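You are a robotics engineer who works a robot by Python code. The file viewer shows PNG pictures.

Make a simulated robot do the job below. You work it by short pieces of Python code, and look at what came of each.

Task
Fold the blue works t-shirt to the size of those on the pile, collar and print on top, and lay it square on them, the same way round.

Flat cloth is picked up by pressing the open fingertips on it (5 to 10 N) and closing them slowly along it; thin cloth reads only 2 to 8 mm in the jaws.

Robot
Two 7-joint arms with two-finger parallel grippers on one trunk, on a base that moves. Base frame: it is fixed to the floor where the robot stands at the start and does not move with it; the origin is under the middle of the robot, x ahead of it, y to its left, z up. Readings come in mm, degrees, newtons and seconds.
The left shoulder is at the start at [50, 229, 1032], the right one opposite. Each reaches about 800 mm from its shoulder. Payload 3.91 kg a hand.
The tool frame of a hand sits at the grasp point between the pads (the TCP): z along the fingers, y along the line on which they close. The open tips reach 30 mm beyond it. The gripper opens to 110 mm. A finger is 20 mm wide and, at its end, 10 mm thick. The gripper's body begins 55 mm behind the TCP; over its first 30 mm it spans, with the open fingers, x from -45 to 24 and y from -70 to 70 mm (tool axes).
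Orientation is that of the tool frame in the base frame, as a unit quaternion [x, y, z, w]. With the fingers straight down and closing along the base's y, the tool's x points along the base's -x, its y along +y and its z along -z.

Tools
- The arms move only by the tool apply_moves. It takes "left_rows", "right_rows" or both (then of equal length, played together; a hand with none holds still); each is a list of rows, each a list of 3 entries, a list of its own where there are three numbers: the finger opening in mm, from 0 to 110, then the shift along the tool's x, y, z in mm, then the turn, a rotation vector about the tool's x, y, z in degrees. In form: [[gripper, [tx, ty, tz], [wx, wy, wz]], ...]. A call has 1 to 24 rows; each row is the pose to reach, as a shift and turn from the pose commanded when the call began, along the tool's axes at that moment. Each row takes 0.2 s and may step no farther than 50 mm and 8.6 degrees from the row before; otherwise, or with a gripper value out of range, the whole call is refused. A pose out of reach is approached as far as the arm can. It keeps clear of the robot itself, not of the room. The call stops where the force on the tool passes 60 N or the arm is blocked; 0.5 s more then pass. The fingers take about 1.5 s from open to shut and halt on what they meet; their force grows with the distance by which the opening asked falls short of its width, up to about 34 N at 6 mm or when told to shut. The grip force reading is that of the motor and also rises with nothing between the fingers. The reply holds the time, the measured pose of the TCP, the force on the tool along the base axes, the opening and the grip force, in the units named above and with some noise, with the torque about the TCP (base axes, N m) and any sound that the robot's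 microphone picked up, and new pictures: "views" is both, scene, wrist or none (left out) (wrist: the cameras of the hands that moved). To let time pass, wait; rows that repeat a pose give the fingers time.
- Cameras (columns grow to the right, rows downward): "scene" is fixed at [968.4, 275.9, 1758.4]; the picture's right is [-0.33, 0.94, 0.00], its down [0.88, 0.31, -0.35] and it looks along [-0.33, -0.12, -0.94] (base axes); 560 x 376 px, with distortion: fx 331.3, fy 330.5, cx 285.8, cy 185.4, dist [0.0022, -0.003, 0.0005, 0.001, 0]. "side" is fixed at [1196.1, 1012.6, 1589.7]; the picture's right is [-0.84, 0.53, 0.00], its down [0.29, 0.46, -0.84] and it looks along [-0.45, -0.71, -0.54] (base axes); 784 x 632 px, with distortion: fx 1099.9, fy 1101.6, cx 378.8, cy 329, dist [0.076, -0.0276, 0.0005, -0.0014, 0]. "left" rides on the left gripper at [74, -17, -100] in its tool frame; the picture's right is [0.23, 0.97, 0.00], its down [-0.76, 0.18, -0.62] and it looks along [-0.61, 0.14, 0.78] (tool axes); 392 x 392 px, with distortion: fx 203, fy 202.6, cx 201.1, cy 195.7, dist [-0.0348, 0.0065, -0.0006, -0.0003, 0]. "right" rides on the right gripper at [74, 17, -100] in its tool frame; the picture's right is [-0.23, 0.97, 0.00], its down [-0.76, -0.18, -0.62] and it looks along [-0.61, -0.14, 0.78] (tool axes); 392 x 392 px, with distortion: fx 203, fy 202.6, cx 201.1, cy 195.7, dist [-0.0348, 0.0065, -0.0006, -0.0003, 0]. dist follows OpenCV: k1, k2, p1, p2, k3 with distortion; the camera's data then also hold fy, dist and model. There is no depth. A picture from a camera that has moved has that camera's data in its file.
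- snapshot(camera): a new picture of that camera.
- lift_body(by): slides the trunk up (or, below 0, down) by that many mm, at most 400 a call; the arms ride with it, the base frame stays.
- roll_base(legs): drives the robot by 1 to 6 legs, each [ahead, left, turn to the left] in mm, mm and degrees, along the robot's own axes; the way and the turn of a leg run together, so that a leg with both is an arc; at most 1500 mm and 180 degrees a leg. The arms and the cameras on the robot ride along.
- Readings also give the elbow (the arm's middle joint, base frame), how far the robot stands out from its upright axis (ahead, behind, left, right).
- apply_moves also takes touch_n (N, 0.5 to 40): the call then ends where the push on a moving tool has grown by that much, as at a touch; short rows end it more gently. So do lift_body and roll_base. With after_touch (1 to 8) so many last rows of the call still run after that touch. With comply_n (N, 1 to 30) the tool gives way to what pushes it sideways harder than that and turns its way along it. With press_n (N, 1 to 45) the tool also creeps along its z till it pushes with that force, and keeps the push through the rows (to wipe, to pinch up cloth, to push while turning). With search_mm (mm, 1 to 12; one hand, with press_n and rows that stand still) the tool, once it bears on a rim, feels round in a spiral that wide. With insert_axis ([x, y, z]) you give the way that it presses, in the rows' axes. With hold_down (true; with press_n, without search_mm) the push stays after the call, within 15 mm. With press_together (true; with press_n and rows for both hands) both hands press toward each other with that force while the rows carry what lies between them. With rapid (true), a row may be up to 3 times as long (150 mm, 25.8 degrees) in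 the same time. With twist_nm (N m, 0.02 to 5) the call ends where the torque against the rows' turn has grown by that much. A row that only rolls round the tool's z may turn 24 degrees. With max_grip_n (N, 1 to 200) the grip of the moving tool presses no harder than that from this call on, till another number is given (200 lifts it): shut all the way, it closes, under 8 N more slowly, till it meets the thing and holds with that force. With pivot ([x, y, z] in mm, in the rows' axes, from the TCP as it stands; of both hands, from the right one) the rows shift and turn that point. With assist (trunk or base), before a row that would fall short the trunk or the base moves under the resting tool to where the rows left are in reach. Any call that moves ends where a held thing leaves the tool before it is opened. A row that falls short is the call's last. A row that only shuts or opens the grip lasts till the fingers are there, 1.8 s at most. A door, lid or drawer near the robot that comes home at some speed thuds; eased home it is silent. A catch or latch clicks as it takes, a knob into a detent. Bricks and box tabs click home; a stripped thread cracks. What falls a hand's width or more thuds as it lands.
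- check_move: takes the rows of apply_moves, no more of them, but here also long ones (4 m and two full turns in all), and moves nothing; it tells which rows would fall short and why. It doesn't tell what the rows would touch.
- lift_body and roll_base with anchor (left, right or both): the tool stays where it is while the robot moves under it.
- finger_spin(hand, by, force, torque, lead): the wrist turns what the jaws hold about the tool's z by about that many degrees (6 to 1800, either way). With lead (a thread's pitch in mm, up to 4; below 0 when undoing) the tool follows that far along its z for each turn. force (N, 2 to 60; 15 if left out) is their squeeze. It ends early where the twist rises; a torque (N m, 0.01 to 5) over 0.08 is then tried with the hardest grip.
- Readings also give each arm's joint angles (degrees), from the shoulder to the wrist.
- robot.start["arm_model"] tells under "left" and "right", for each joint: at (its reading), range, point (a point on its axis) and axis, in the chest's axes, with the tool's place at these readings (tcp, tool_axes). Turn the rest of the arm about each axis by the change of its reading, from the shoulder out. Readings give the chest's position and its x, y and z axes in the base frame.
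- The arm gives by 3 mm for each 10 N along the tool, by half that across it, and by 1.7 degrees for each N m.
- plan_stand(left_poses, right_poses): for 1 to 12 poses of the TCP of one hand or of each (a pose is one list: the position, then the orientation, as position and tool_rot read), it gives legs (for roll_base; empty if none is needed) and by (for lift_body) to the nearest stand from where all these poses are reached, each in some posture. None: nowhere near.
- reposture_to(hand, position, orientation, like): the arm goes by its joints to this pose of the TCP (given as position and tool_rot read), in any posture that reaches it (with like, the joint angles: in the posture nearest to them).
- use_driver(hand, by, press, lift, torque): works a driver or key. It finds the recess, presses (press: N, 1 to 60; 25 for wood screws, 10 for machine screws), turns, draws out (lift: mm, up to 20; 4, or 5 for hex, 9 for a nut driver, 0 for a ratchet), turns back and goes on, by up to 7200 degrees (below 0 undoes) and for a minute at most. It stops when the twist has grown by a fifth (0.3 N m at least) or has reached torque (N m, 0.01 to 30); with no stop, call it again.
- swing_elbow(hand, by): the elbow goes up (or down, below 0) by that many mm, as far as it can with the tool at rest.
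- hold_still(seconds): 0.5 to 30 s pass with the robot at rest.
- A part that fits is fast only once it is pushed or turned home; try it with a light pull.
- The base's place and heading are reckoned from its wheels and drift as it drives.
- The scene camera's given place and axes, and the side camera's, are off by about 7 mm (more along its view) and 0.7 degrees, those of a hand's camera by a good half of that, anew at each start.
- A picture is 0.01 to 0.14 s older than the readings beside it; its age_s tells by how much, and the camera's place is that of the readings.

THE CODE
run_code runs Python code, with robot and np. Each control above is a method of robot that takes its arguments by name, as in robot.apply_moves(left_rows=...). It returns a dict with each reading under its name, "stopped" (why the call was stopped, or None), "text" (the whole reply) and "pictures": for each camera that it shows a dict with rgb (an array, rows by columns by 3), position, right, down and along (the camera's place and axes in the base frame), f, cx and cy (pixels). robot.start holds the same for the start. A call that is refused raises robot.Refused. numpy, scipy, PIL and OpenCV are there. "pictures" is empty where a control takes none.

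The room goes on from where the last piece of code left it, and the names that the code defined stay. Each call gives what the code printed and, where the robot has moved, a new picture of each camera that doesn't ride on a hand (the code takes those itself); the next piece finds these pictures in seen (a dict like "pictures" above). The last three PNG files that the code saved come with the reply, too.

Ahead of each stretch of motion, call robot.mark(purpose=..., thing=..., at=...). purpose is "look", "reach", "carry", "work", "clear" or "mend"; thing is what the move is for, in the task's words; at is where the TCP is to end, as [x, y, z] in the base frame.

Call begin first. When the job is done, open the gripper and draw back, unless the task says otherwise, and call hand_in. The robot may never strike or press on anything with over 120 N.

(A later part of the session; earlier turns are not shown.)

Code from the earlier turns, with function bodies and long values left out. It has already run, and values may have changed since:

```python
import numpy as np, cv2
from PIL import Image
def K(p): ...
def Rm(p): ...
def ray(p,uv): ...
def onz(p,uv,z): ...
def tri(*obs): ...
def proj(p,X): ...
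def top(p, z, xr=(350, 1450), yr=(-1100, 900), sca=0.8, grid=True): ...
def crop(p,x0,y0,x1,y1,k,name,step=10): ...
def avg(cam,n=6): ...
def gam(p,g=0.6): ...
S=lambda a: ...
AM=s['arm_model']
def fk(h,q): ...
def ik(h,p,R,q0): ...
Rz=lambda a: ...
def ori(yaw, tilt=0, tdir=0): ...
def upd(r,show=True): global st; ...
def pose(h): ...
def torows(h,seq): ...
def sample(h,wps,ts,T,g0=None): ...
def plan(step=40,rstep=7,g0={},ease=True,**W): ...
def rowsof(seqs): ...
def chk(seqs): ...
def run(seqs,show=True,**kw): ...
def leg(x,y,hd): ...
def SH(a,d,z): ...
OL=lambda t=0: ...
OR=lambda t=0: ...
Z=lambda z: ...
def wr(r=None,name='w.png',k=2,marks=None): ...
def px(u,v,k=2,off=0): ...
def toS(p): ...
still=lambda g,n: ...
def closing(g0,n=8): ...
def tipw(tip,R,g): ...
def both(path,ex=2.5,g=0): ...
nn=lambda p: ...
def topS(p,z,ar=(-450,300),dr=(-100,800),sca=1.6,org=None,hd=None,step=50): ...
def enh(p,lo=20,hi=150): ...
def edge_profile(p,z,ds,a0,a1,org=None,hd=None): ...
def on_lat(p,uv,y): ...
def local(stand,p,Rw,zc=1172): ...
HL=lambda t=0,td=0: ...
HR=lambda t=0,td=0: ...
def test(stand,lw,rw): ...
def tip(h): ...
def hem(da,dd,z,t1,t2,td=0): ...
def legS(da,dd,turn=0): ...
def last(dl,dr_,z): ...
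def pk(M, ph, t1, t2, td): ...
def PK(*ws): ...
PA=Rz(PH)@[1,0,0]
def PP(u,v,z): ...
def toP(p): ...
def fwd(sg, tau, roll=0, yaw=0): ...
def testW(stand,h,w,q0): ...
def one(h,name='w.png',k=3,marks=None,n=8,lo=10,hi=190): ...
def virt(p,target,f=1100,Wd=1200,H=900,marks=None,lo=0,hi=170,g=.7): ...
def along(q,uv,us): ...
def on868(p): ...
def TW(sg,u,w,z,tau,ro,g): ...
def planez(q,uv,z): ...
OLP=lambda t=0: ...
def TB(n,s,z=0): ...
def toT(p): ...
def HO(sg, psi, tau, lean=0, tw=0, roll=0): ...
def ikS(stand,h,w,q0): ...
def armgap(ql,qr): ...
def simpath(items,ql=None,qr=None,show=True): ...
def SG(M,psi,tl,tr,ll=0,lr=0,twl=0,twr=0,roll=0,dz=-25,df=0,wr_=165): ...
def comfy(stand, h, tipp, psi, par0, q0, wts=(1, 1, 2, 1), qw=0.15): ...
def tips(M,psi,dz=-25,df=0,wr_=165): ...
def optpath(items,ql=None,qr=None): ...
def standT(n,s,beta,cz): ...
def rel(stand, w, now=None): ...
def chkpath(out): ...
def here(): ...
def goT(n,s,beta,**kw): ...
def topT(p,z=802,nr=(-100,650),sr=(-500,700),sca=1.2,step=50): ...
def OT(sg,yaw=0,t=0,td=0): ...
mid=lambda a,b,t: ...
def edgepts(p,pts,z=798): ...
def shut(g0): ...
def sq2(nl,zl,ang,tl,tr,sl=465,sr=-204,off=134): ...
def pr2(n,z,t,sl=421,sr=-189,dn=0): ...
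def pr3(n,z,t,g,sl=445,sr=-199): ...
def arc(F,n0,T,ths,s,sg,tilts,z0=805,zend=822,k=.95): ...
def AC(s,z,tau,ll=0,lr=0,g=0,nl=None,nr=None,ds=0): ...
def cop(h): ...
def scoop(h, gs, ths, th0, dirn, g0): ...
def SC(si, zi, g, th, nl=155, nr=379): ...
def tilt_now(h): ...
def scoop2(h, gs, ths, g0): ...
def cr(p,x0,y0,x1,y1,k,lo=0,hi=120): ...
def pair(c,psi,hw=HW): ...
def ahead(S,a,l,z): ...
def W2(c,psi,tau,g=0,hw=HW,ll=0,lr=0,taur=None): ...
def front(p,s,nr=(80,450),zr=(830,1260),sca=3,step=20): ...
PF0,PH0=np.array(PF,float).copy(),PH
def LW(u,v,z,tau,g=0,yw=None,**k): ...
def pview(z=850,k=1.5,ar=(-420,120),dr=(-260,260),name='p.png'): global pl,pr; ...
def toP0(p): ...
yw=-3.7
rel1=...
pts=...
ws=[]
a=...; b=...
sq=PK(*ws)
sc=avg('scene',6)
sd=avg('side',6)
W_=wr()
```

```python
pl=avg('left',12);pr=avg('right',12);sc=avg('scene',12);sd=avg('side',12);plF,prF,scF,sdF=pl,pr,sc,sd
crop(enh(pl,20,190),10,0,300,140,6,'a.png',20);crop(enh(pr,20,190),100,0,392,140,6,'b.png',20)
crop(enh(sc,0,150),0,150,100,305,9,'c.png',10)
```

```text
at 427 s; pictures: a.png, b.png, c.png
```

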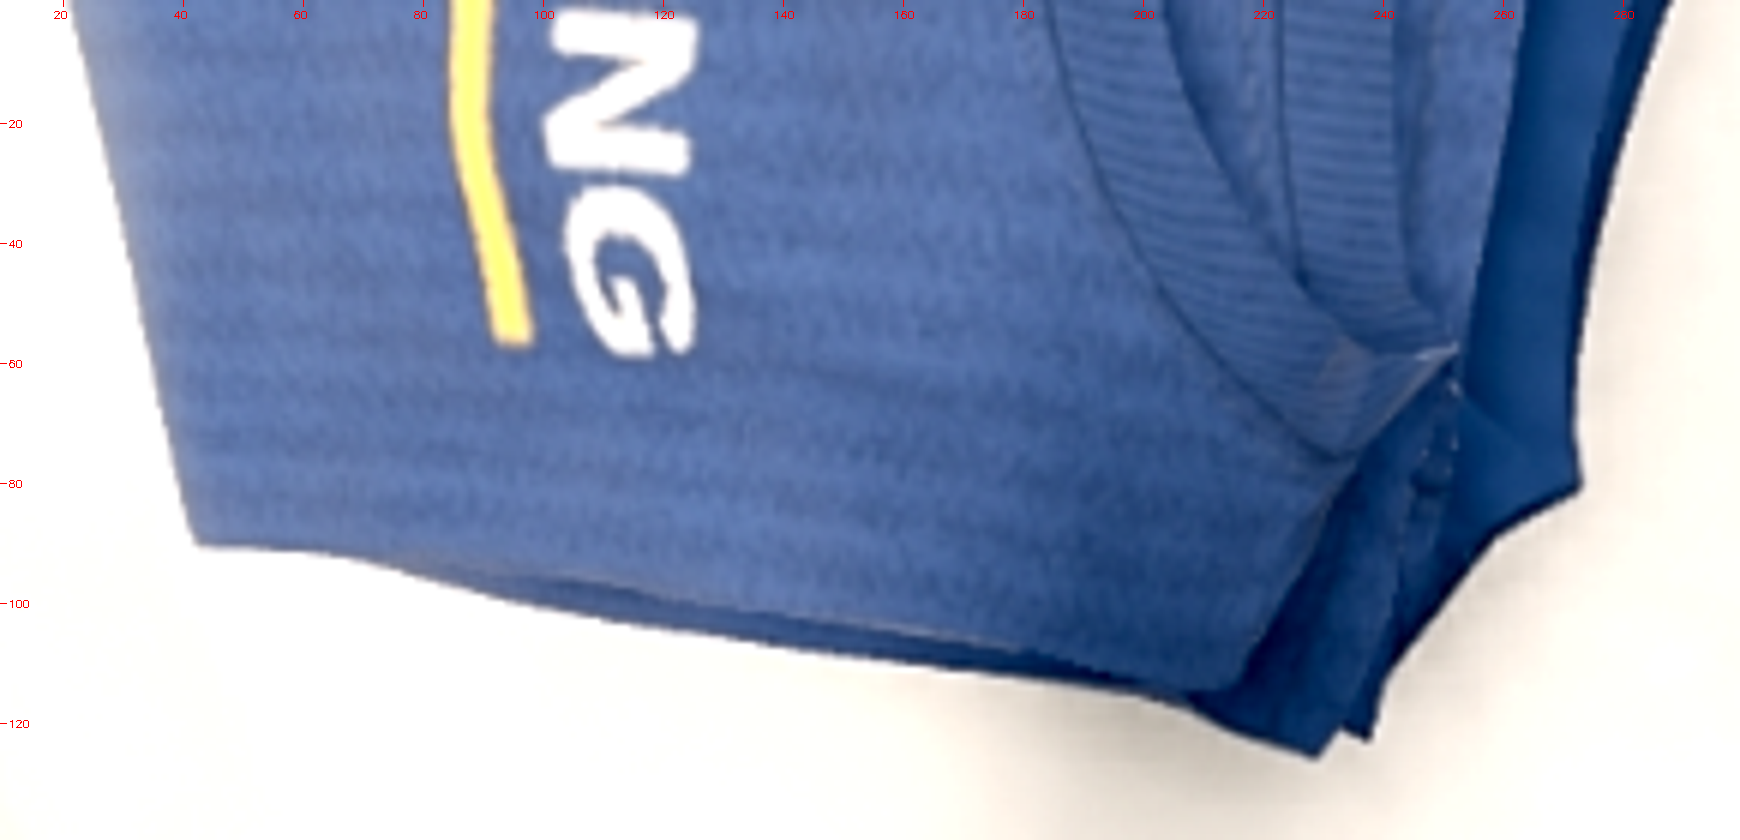

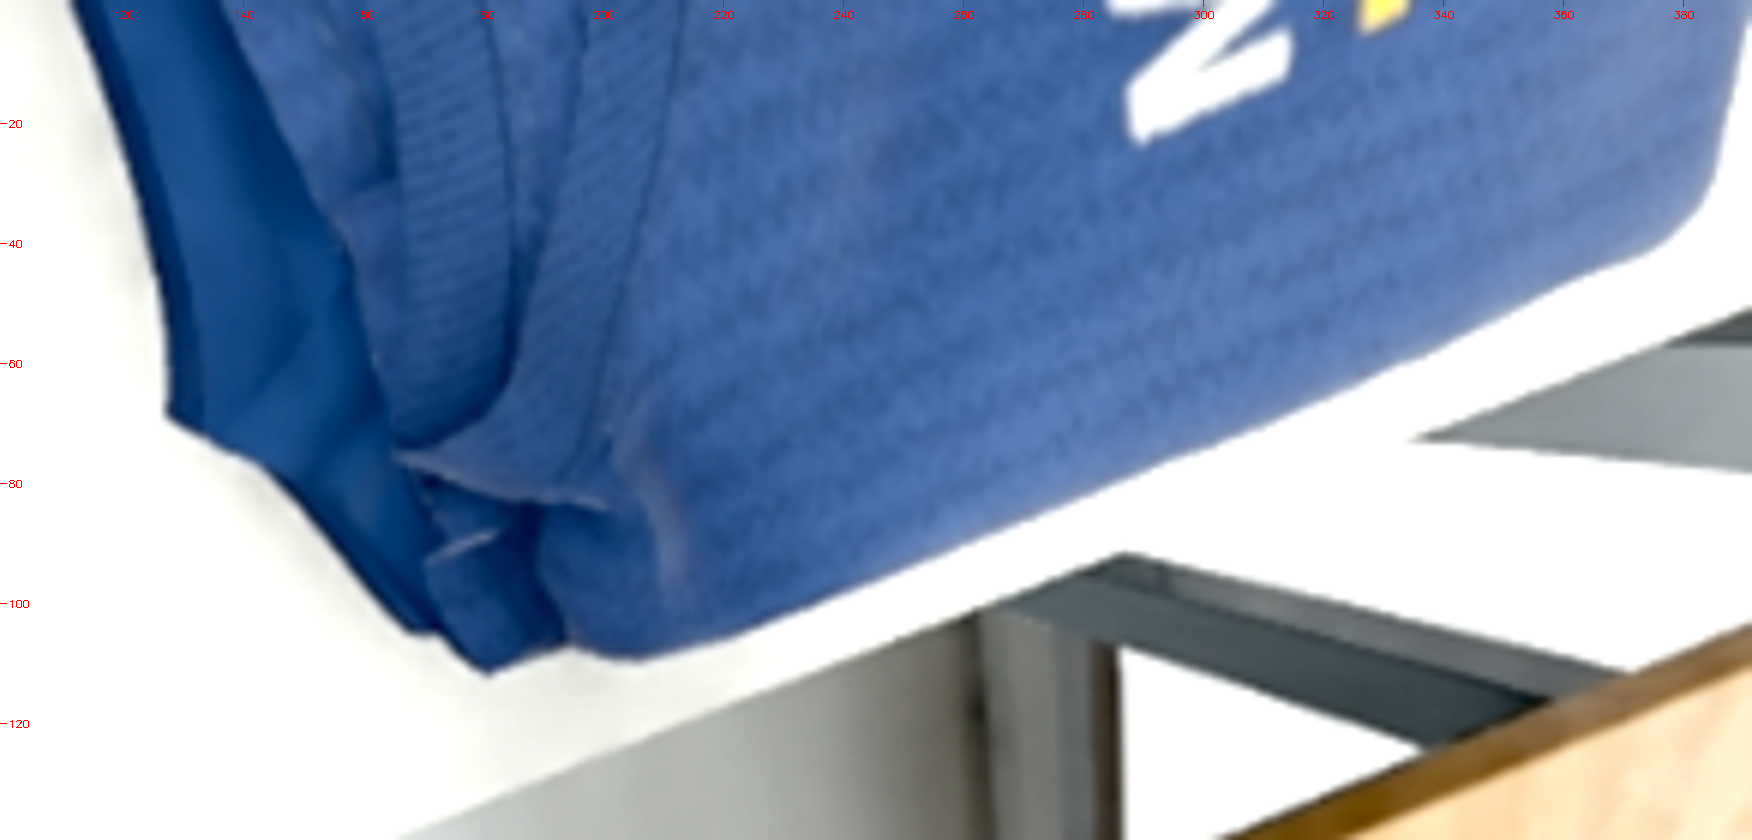

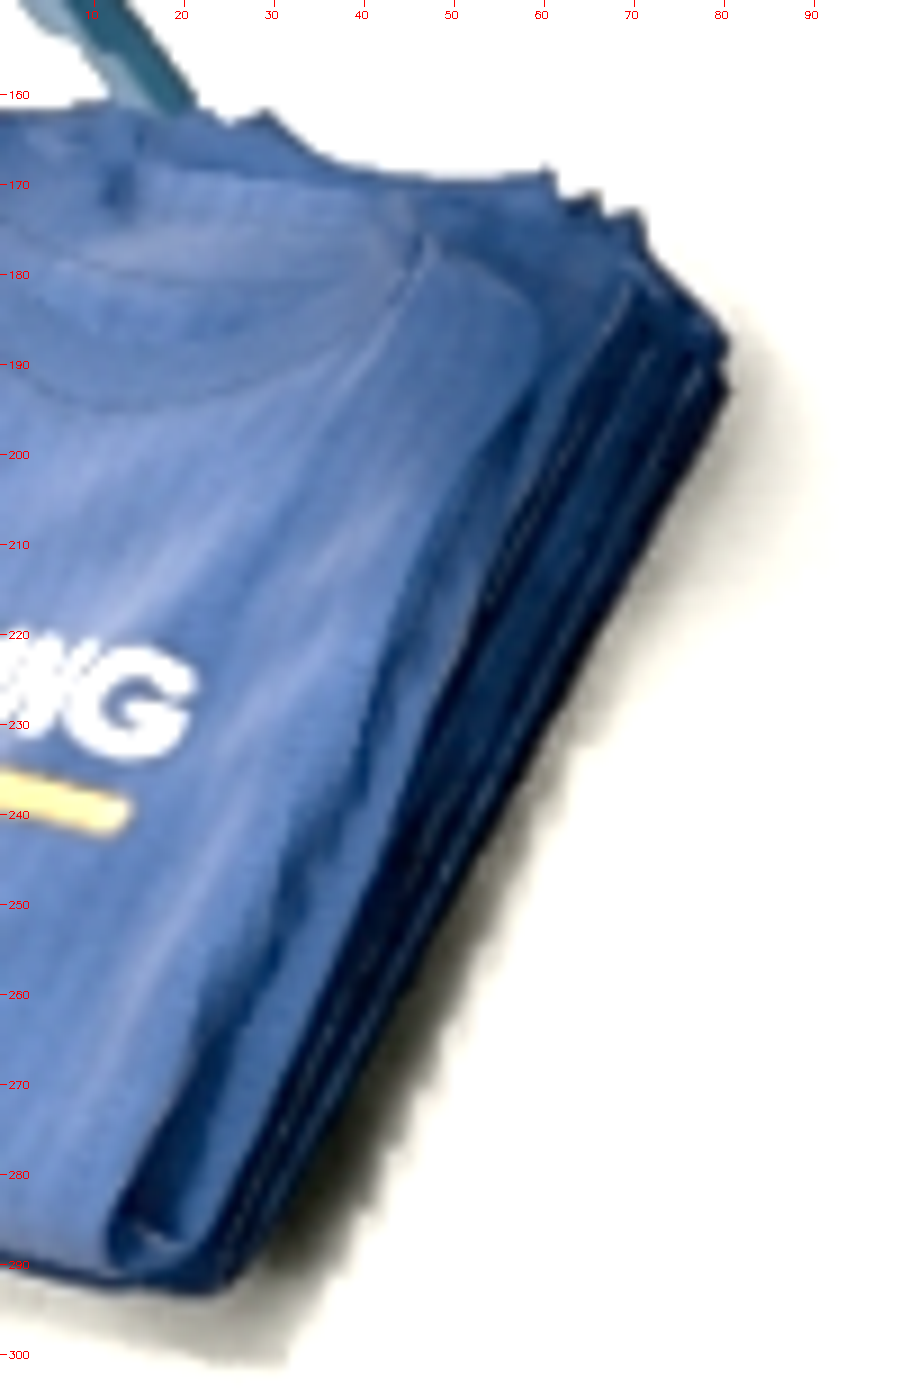

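```python
A0=toP(onz(pl,(273,81),852));B0=onz(sc,(60.5,168.5),852);print('pile neck',A0.round(),toP(B0).round())
off=PP(*A0)-B0;print(off)
scA=dict(sc);scA['position']=np.array(sc['position'])+off
for nm,a,b in (('bar G',(95,57),(14,240.5)),('far G',(42,90),(11,287)),('neck G',(252,58),(43,171.5)),('shoulder G',(215,114),(59.5,186)),('hem G',(229,126),(69,181)),('collar seam',(233,76),(47,177))):
    x,e=tri((pl,a),(scA,b));print(nm,toP(x).round(),np.round(e,1))
print('far silhouettes scene: packet',[toP(onz(scA,uv,875)).round() for uv in((0,288.5),(12,290.5))],'pile',[toP(onz(scA,uv,845)).round() for uv in((0,290.5),(12,292.5),(22,293.5))])
print('pile neck R',toP(onz(pr,(127,68),852)).round(),'pile shoulder L',toP(onz(pl,(238,123),850)).round(),'R',toP(onz(pr,(168,105),850)).round())
for nm,uv in(('neck M',(165,76)),('hem M',(181,112)),('shoulder M',(200,109)),('side M',(300,73)),('far M',(383,34)),('far edge M',(391,0)),('bar M',(330,3))):
    print(nm,[toP(onz(pr,uv,z)).round() for z in(865,880,895)])
```

```text
pile neck [-359.   79.  852.] [-325.   94.  852.]
[-32.9 -17.6   0. ]
bar G [-131.   92.  892.] [1.6 1.6]
far G [-25. 152. 897.] [1.5 1.5]
neck G [-331.   60.  883.] [0.3 0.3]
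shoulder G [-302.  127.  883.] [0.7 0.7]
hem G [-324.  140.  875.] [1.6 1.6]
collar seam [-316.   81.  885.] [1.9 1.9]
far silhouettes scene: packet [array([-12., 111., 875.]), array([-15., 144., 875.])] pile [array([ -2.,  90., 845.]), array([ -6., 123., 845.]), array([-11., 150., 845.])]
pile neck R [-370.  -66.  852.] pile shoulder L [-330.  140.  850.] R [-340. -124.  850.]
neck M [array([-332.,  -88.,  865.]), array([-333.,  -87.,  880.]), array([-335.,  -85.,  895.])]
hem M [array([-328., -135.,  865.]), array([-330., -131.,  880.]), array([-332., -127.,  895.])]
shoulder M [array([-302., -142.,  865.]), array([-305., -137.,  880.]), array([-308., -133.,  895.])]
side M [array([-140., -149.,  865.]), array([-152., -145.,  880.]), array([-164., -140.,  895.])]
far M [array([   8., -143.,  865.]), array([ -11., -139.,  880.]), array([ -31., -134.,  895.])]
far edge M [array([  10., -104.,  865.]), array([  -9., -101.,  880.]), array([-29., -99., 895.])]
bar M [array([-94., -80., 865.]), array([-108.,  -79.,  880.]), array([-122.,  -78.,  895.])]
at 427 s; pictures: none, as the robot has not moved
```

```python
def SW(u,z,tau,g,yw=-1.5,hw=112): return LW(u,-2,z,tau,g,yw=yw,hw=hw)
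sq=plan(step=30,rstep=5,g0={'left':58,'right':60},**PK(SW(-290,960,80,36,hw=118),SW(-270,905,86,24),SW(-268,880,87,24)))
chk(sq)
simpath([(here(),)+SW(-268,870,87,24),(here(),)+SW(-300,868,87,24)])
```

```text
7 rows: every row is in reach
[ 421 -572    3 1232] L [  78   26 -101   92 -104   74  -20] 0.0 R [  85   34 -109   97 -100   67  -23] 0.0 gap 224
[ 421 -572    3 1232] L [  78   28 -101  100 -107   75  -15] 0.0 R [  82   37 -108  105 -105   69  -18] 0.0 gap 224
at 427 s; pictures: scene, side
```

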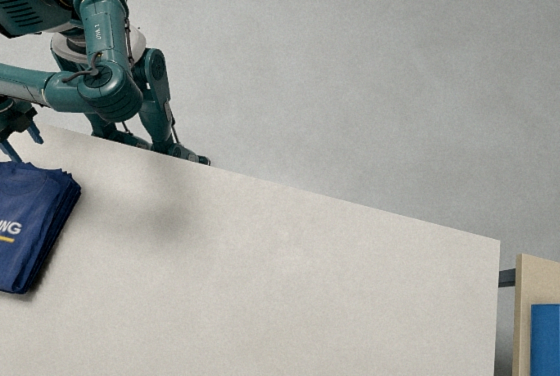

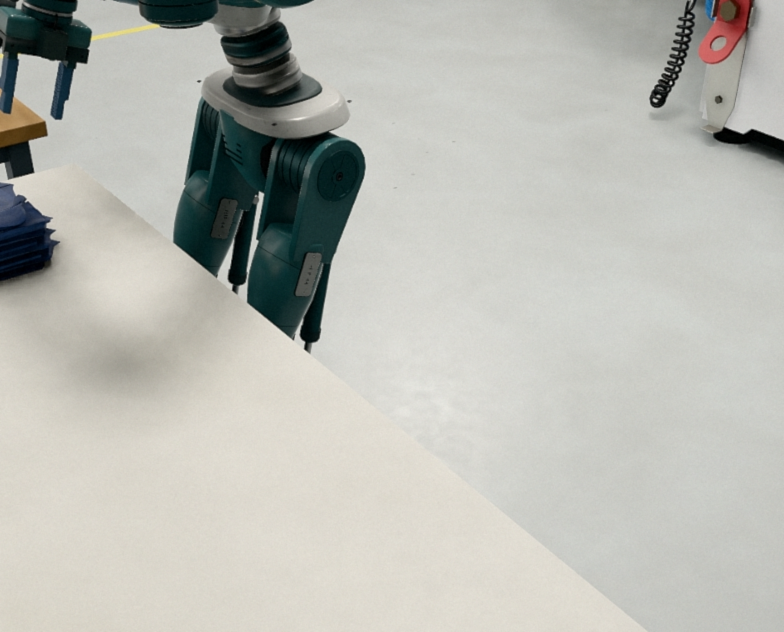

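```python
sq=plan(step=30,rstep=5,g0={'left':58,'right':60},**PK(SW(-290,960,80,36,hw=118),SW(-270,905,86,24),SW(-268,877,87,24)))
robot.mark(purpose='reach',thing='shoulders of the folded blue t-shirt',at=[float(x) for x in sq['right'][-1][0]])
r=run(sq,views='none')
def slide(ds,g=24):
    out={}
    for h in('left','right'):
        p,R=pose(h);d=ds[h] if isinstance(ds,dict) else ds
        out[h]=[(p-x*PA,R,g) for x in d]
    return out
sq=slide([0,0,0,0,3,7,11,14])
robot.mark(purpose='work',thing='collar end of the folded blue t-shirt',at=[float(x) for x in sq['right'][-1][0]])
r=run(sq,views='none',press_n=2.5)
print(toP(tip('left')),toP(tip('right')))
sc=avg('scene',6);sd=avg('side',6)
Image.fromarray(np.hstack([cr(sc,0,130,130,320,5,0,190),cr(sd,0,110,130,300,5,0,190)])).save('q.png')
W_=wr()
pview(875,2.4,(-400,-100),(-180,180))
```

```text
t 429.1 stopped None base [421.0, -572.2, 2.9] chest [421.2, -571.9, 1230.5]
  left [877.0, -467.3, 906.5] F [0.2, -0.3, 0.6] gap 23.6 0.1 q [79.9, 25.6, -101.1, 93.2, -103.1, 74.2, -19.9]
  right [888.1, -691.9, 907.5] F [0.2, 0.2, -0.3] gap 24.1 0.0 q [89.9, 33.4, -114.5, 98.4, -97.4, 64.5, -22.1]
t 431.2 stopped None base [421.0, -572.2, 2.9] chest [421.3, -571.8, 1230.5]
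  left [863.7, -468.4, 899.7] F [0.9, -0.4, 1.2] gap 23.6 0.1 q [79.2, 26.3, -101.8, 95.9, -104.7, 73.8, -17.5]
  right [874.9, -692.5, 900.9] F [1.4, 0.3, 1.3] gap 24.1 0.0 q [89.3, 34.3, -115.1, 101.2, -99.6, 63.9, -19.5]
[-278.6  110.3  869.7] [-283.9 -114.   871. ]
at 431 s; pictures: scene, side, q.png, w.png, p.png
```

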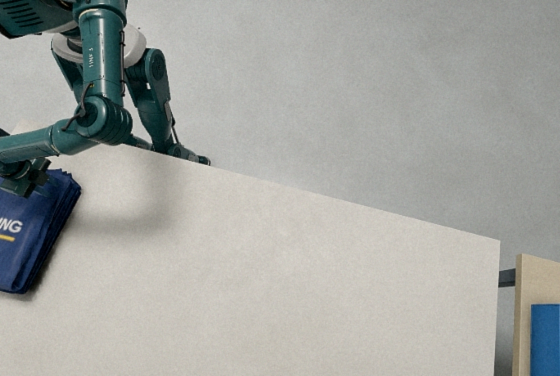

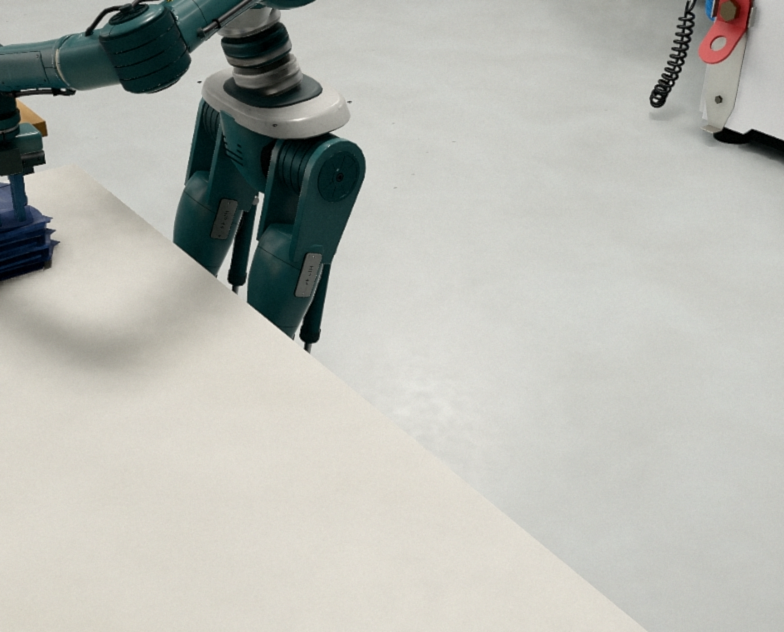

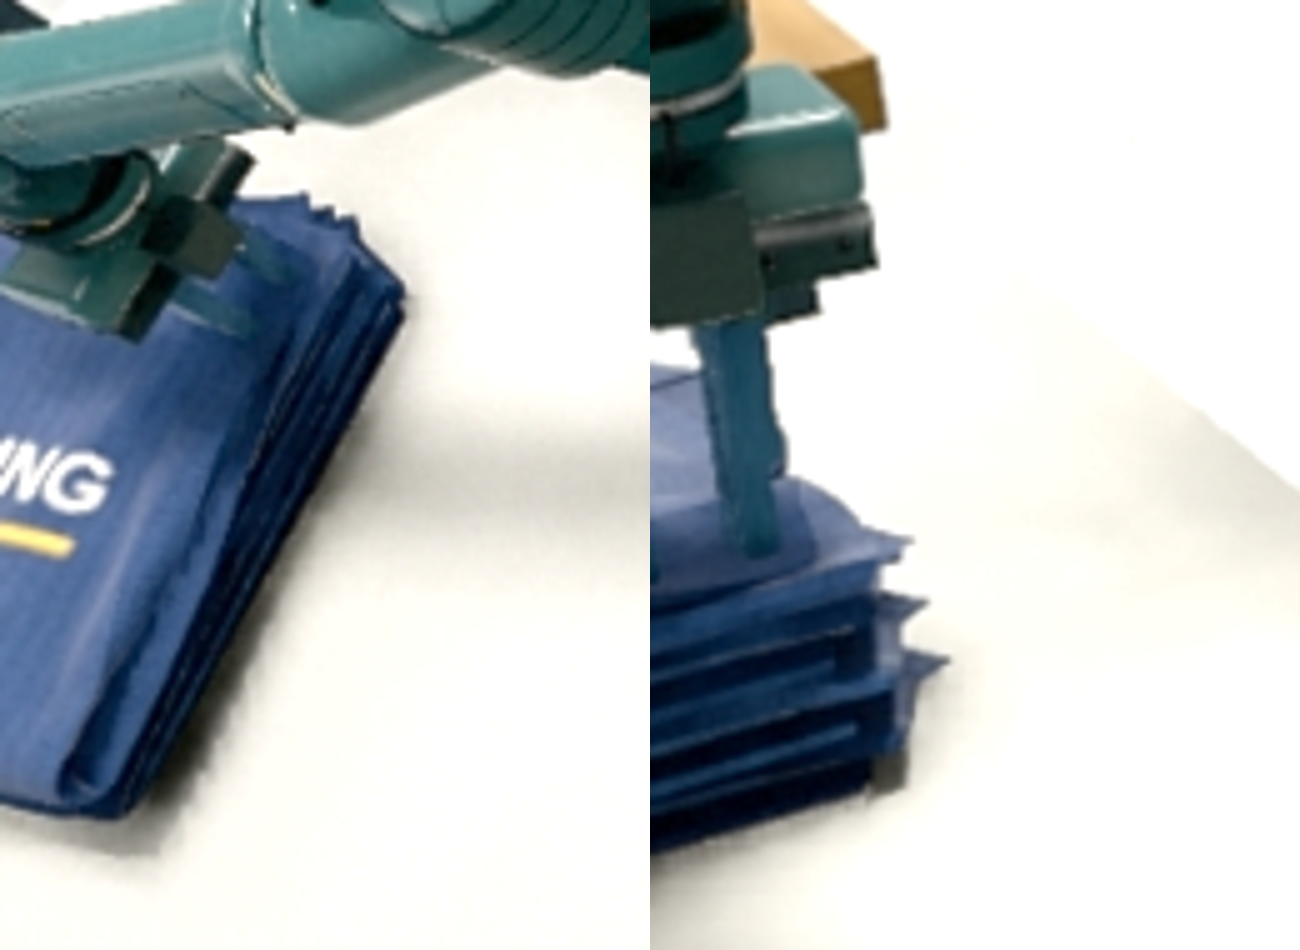

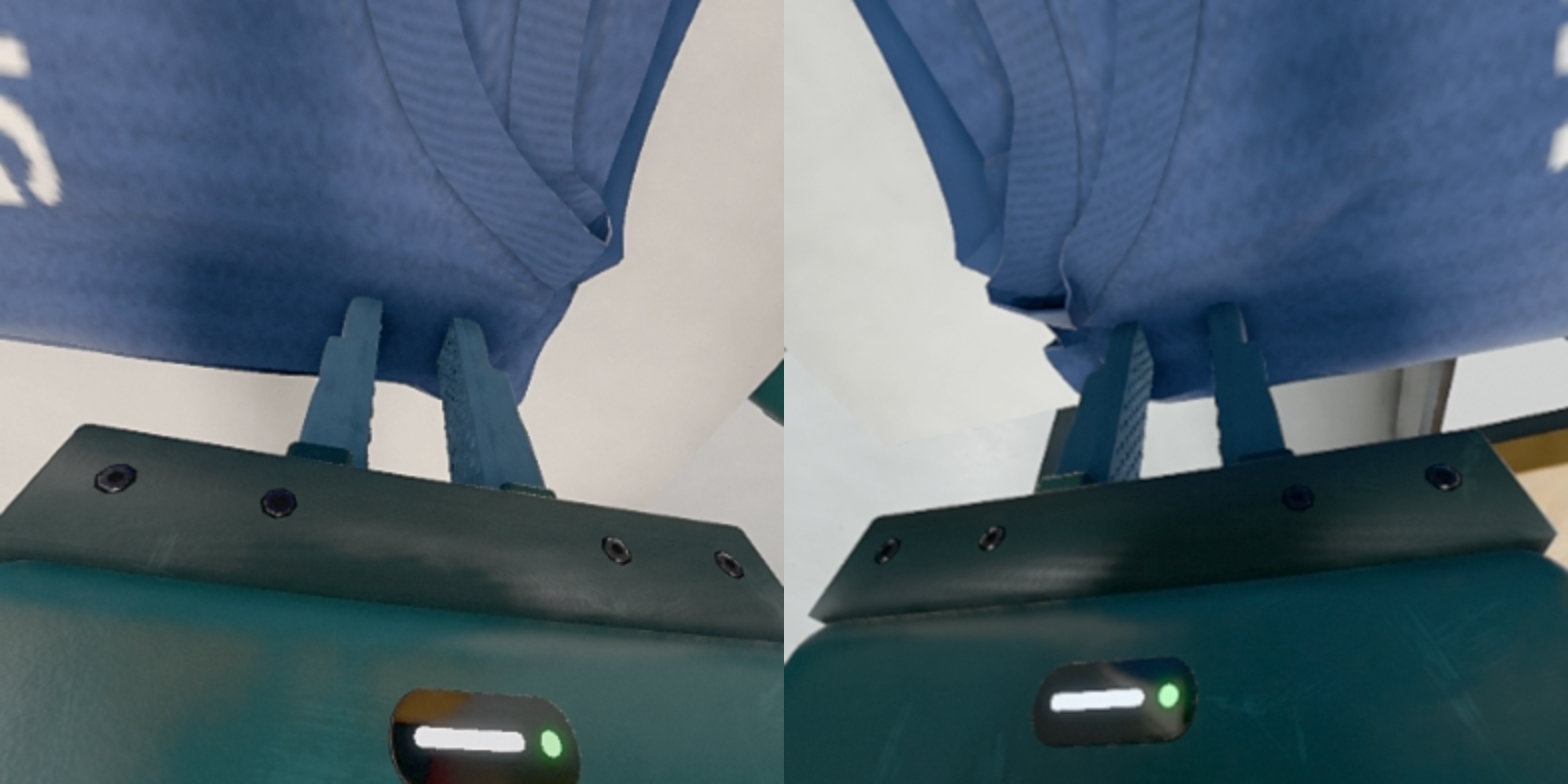

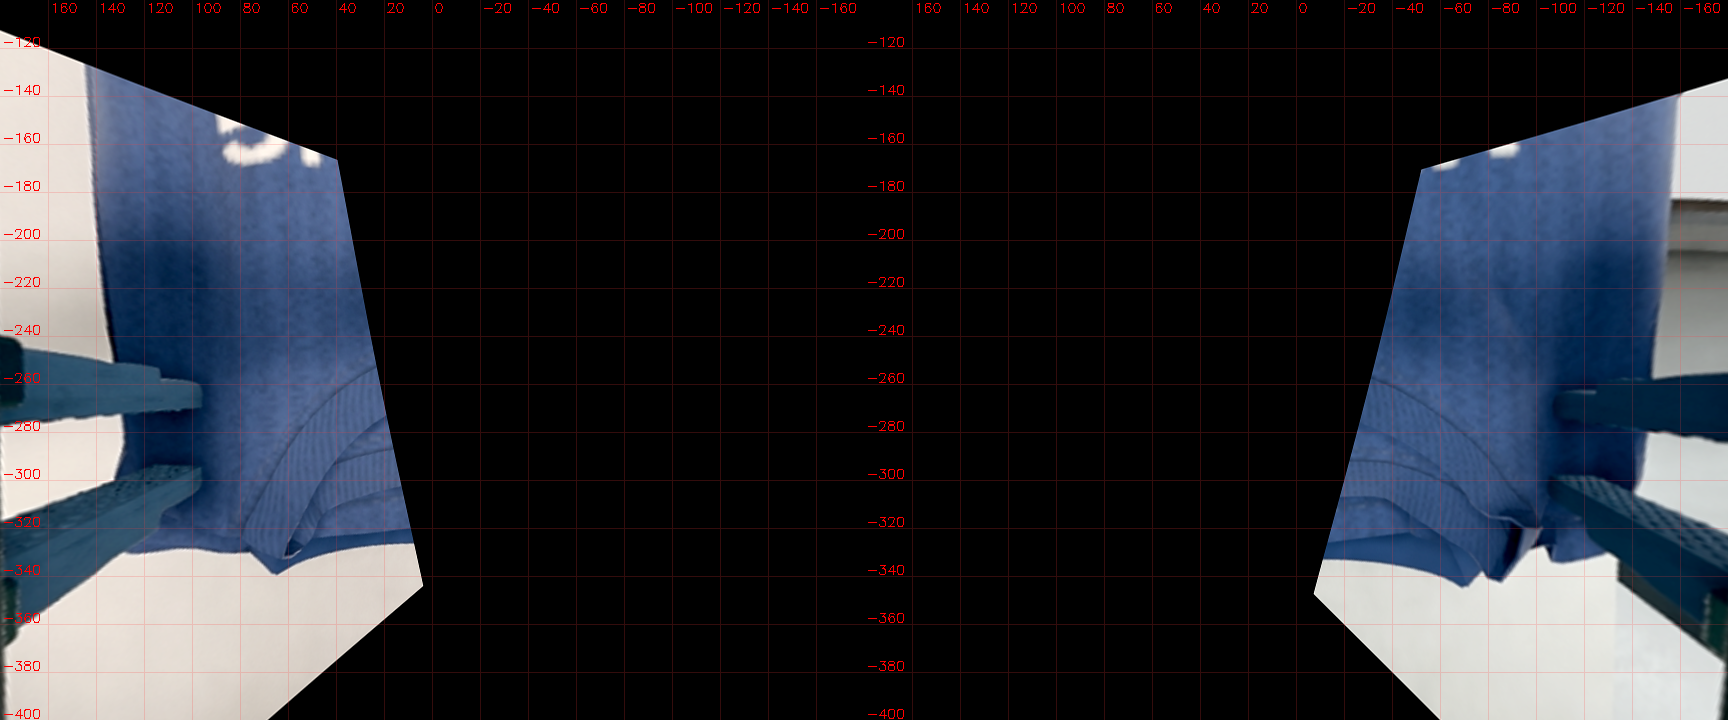

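```python
sq=slide([2,6,10,14,18,21])
robot.mark(purpose='work',thing='collar end of the folded blue t-shirt',at=[float(x) for x in sq['right'][-1][0]])
r=run(sq,views='none',press_n=3)
print(toP(tip('left')),toP(tip('right')))
sc=avg('scene',6);sd=avg('side',6)
Image.fromarray(np.hstack([cr(sc,0,130,130,320,5,0,190),cr(sd,0,110,130,300,5,0,190)])).save('q.png')
W_=wr()
pview(875,2.4,(-400,-100),(-180,180))
```

```text
t 433.0 stopped None base [421.0, -572.2, 2.9] chest [421.3, -571.8, 1230.5]
  left [843.1, -469.9, 897.2] F [1.1, -0.3, 1.5] gap 23.6 0.2 q [78.7, 27.5, -102.5, 100.5, -106.6, 74.0, -13.7]
  right [854.2, -694.0, 899.1] F [2.5, 0.2, 2.7] gap 23.9 0.1 q [89.3, 35.8, -115.8, 105.9, -102.2, 63.9, -15.7]
[-299.2  110.4  867.2] [-304.6 -113.9  869.2]
at 433 s; pictures: scene, side, q.png, w.png, p.png
```

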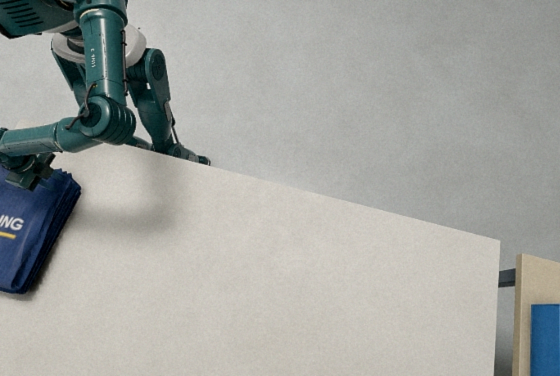

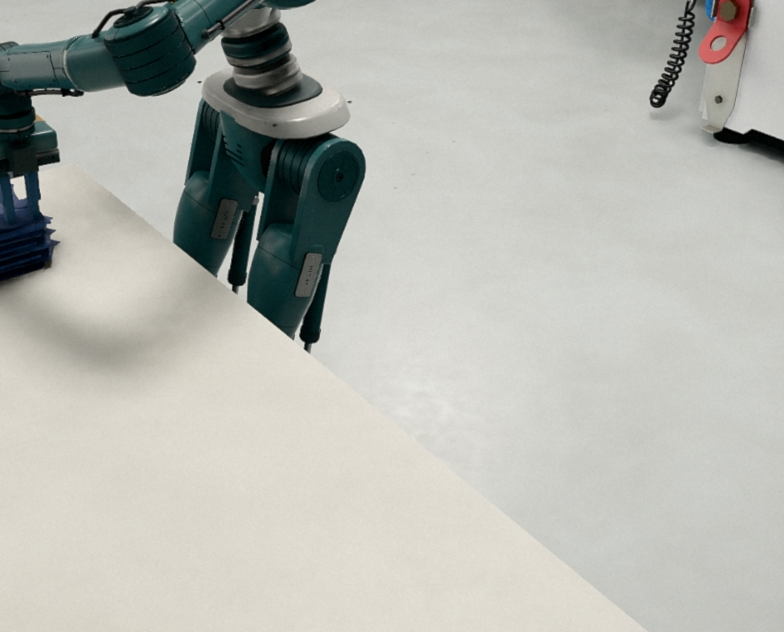

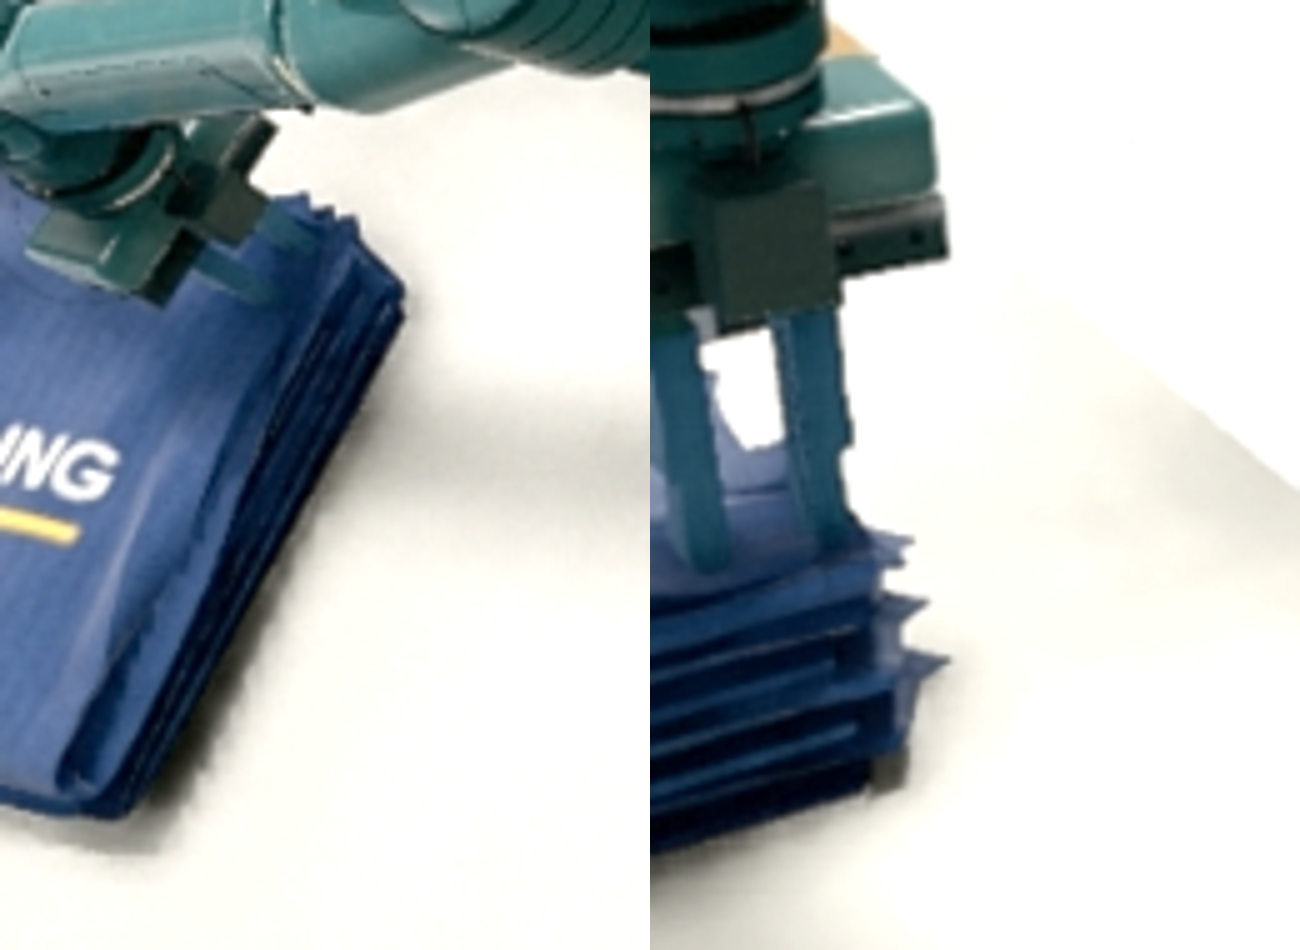

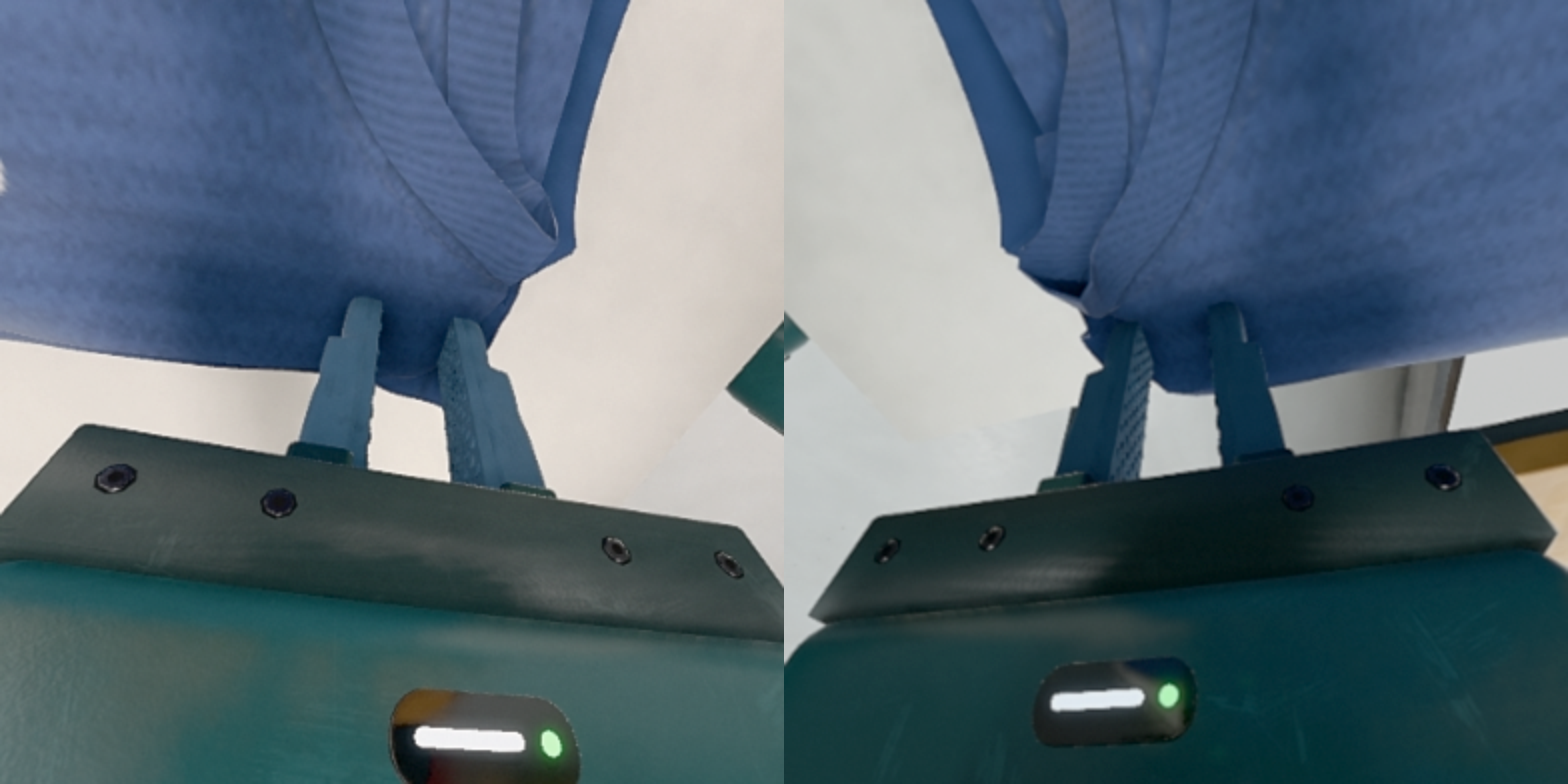

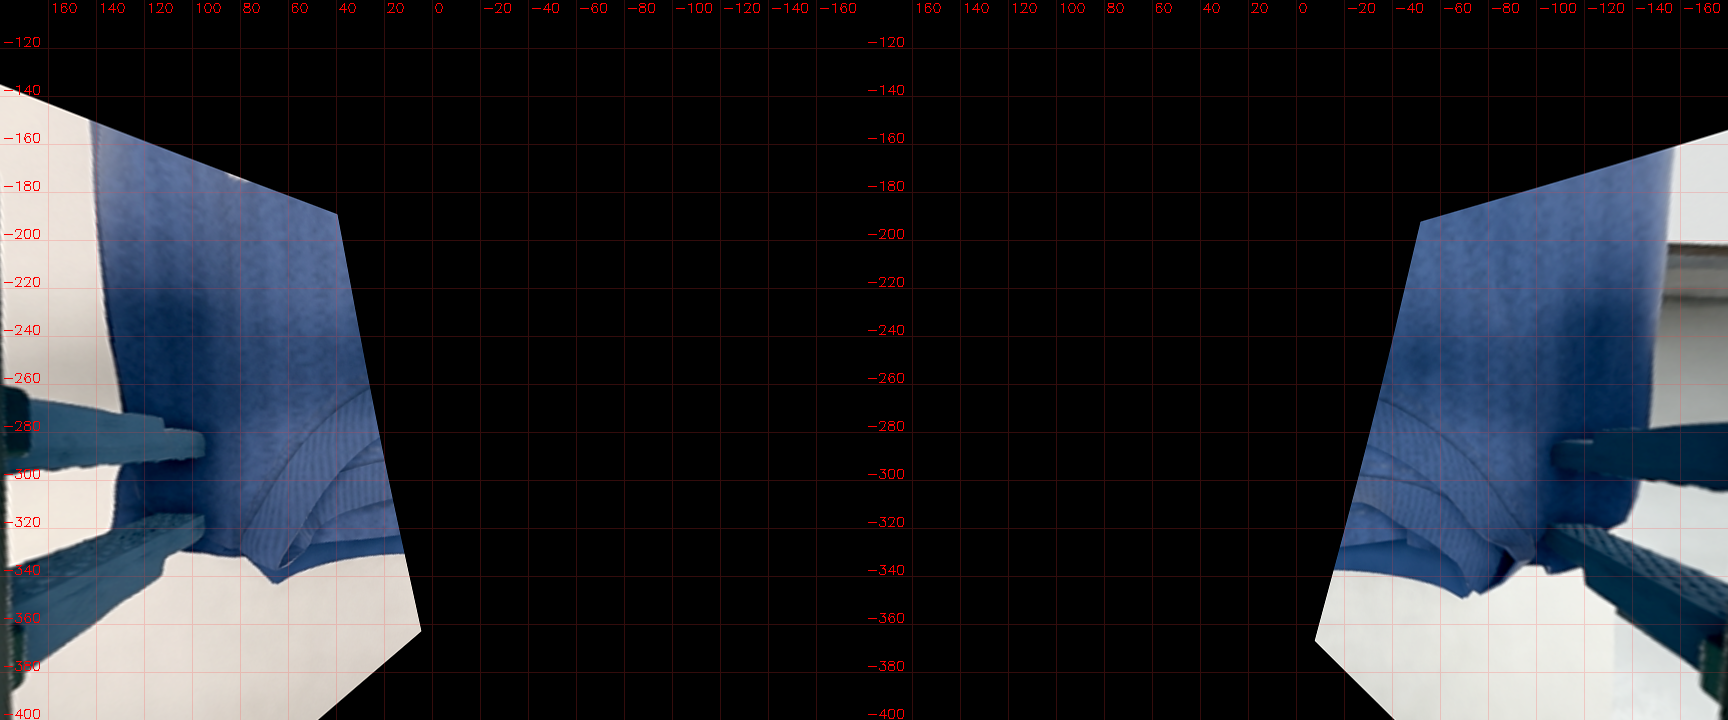

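```python
sq=plan(step=22,rstep=5,**PK(SW(-303,885,87,24),SW(-312,915,80,28),SW(-325,945,70,32)))
robot.mark(purpose='clear',thing='collar end of the folded blue t-shirt',at=[float(x) for x in sq['right'][-1][0]])
r=run(sq,views='none')
print(toP(tip('left')),toP(tip('right')))
sc=avg('scene',10);sd=avg('side',10)
Image.fromarray(np.hstack([cr(sc,0,140,100,310,6,0,170),cr(sd,0,160,90,245,12,0,170)])).save('q.png')
W_=wr()
pview(880,2.4,(-400,20),(-180,180))
```

```text
t 434.8 stopped None base [421.0, -572.2, 2.9] chest [421.3, -572.1, 1231.5]
  left [813.0, -472.6, 972.9] F [0.6, -0.2, 0.6] gap 31.5 0.1 q [85.7, 31.8, -101.8, 122.4, -120.8, 81.0, 4.6]
  right [821.5, -696.7, 972.6] F [0.1, 0.0, -1.1] gap 32.8 0.0 q [98.0, 42.4, -116.1, 128.2, -119.2, 69.9, 3.8]
[-320.9  109.5  944.7] [-329.3 -114.3  944.3]
at 435 s; pictures: scene, side, q.png, w.png, p.png
```

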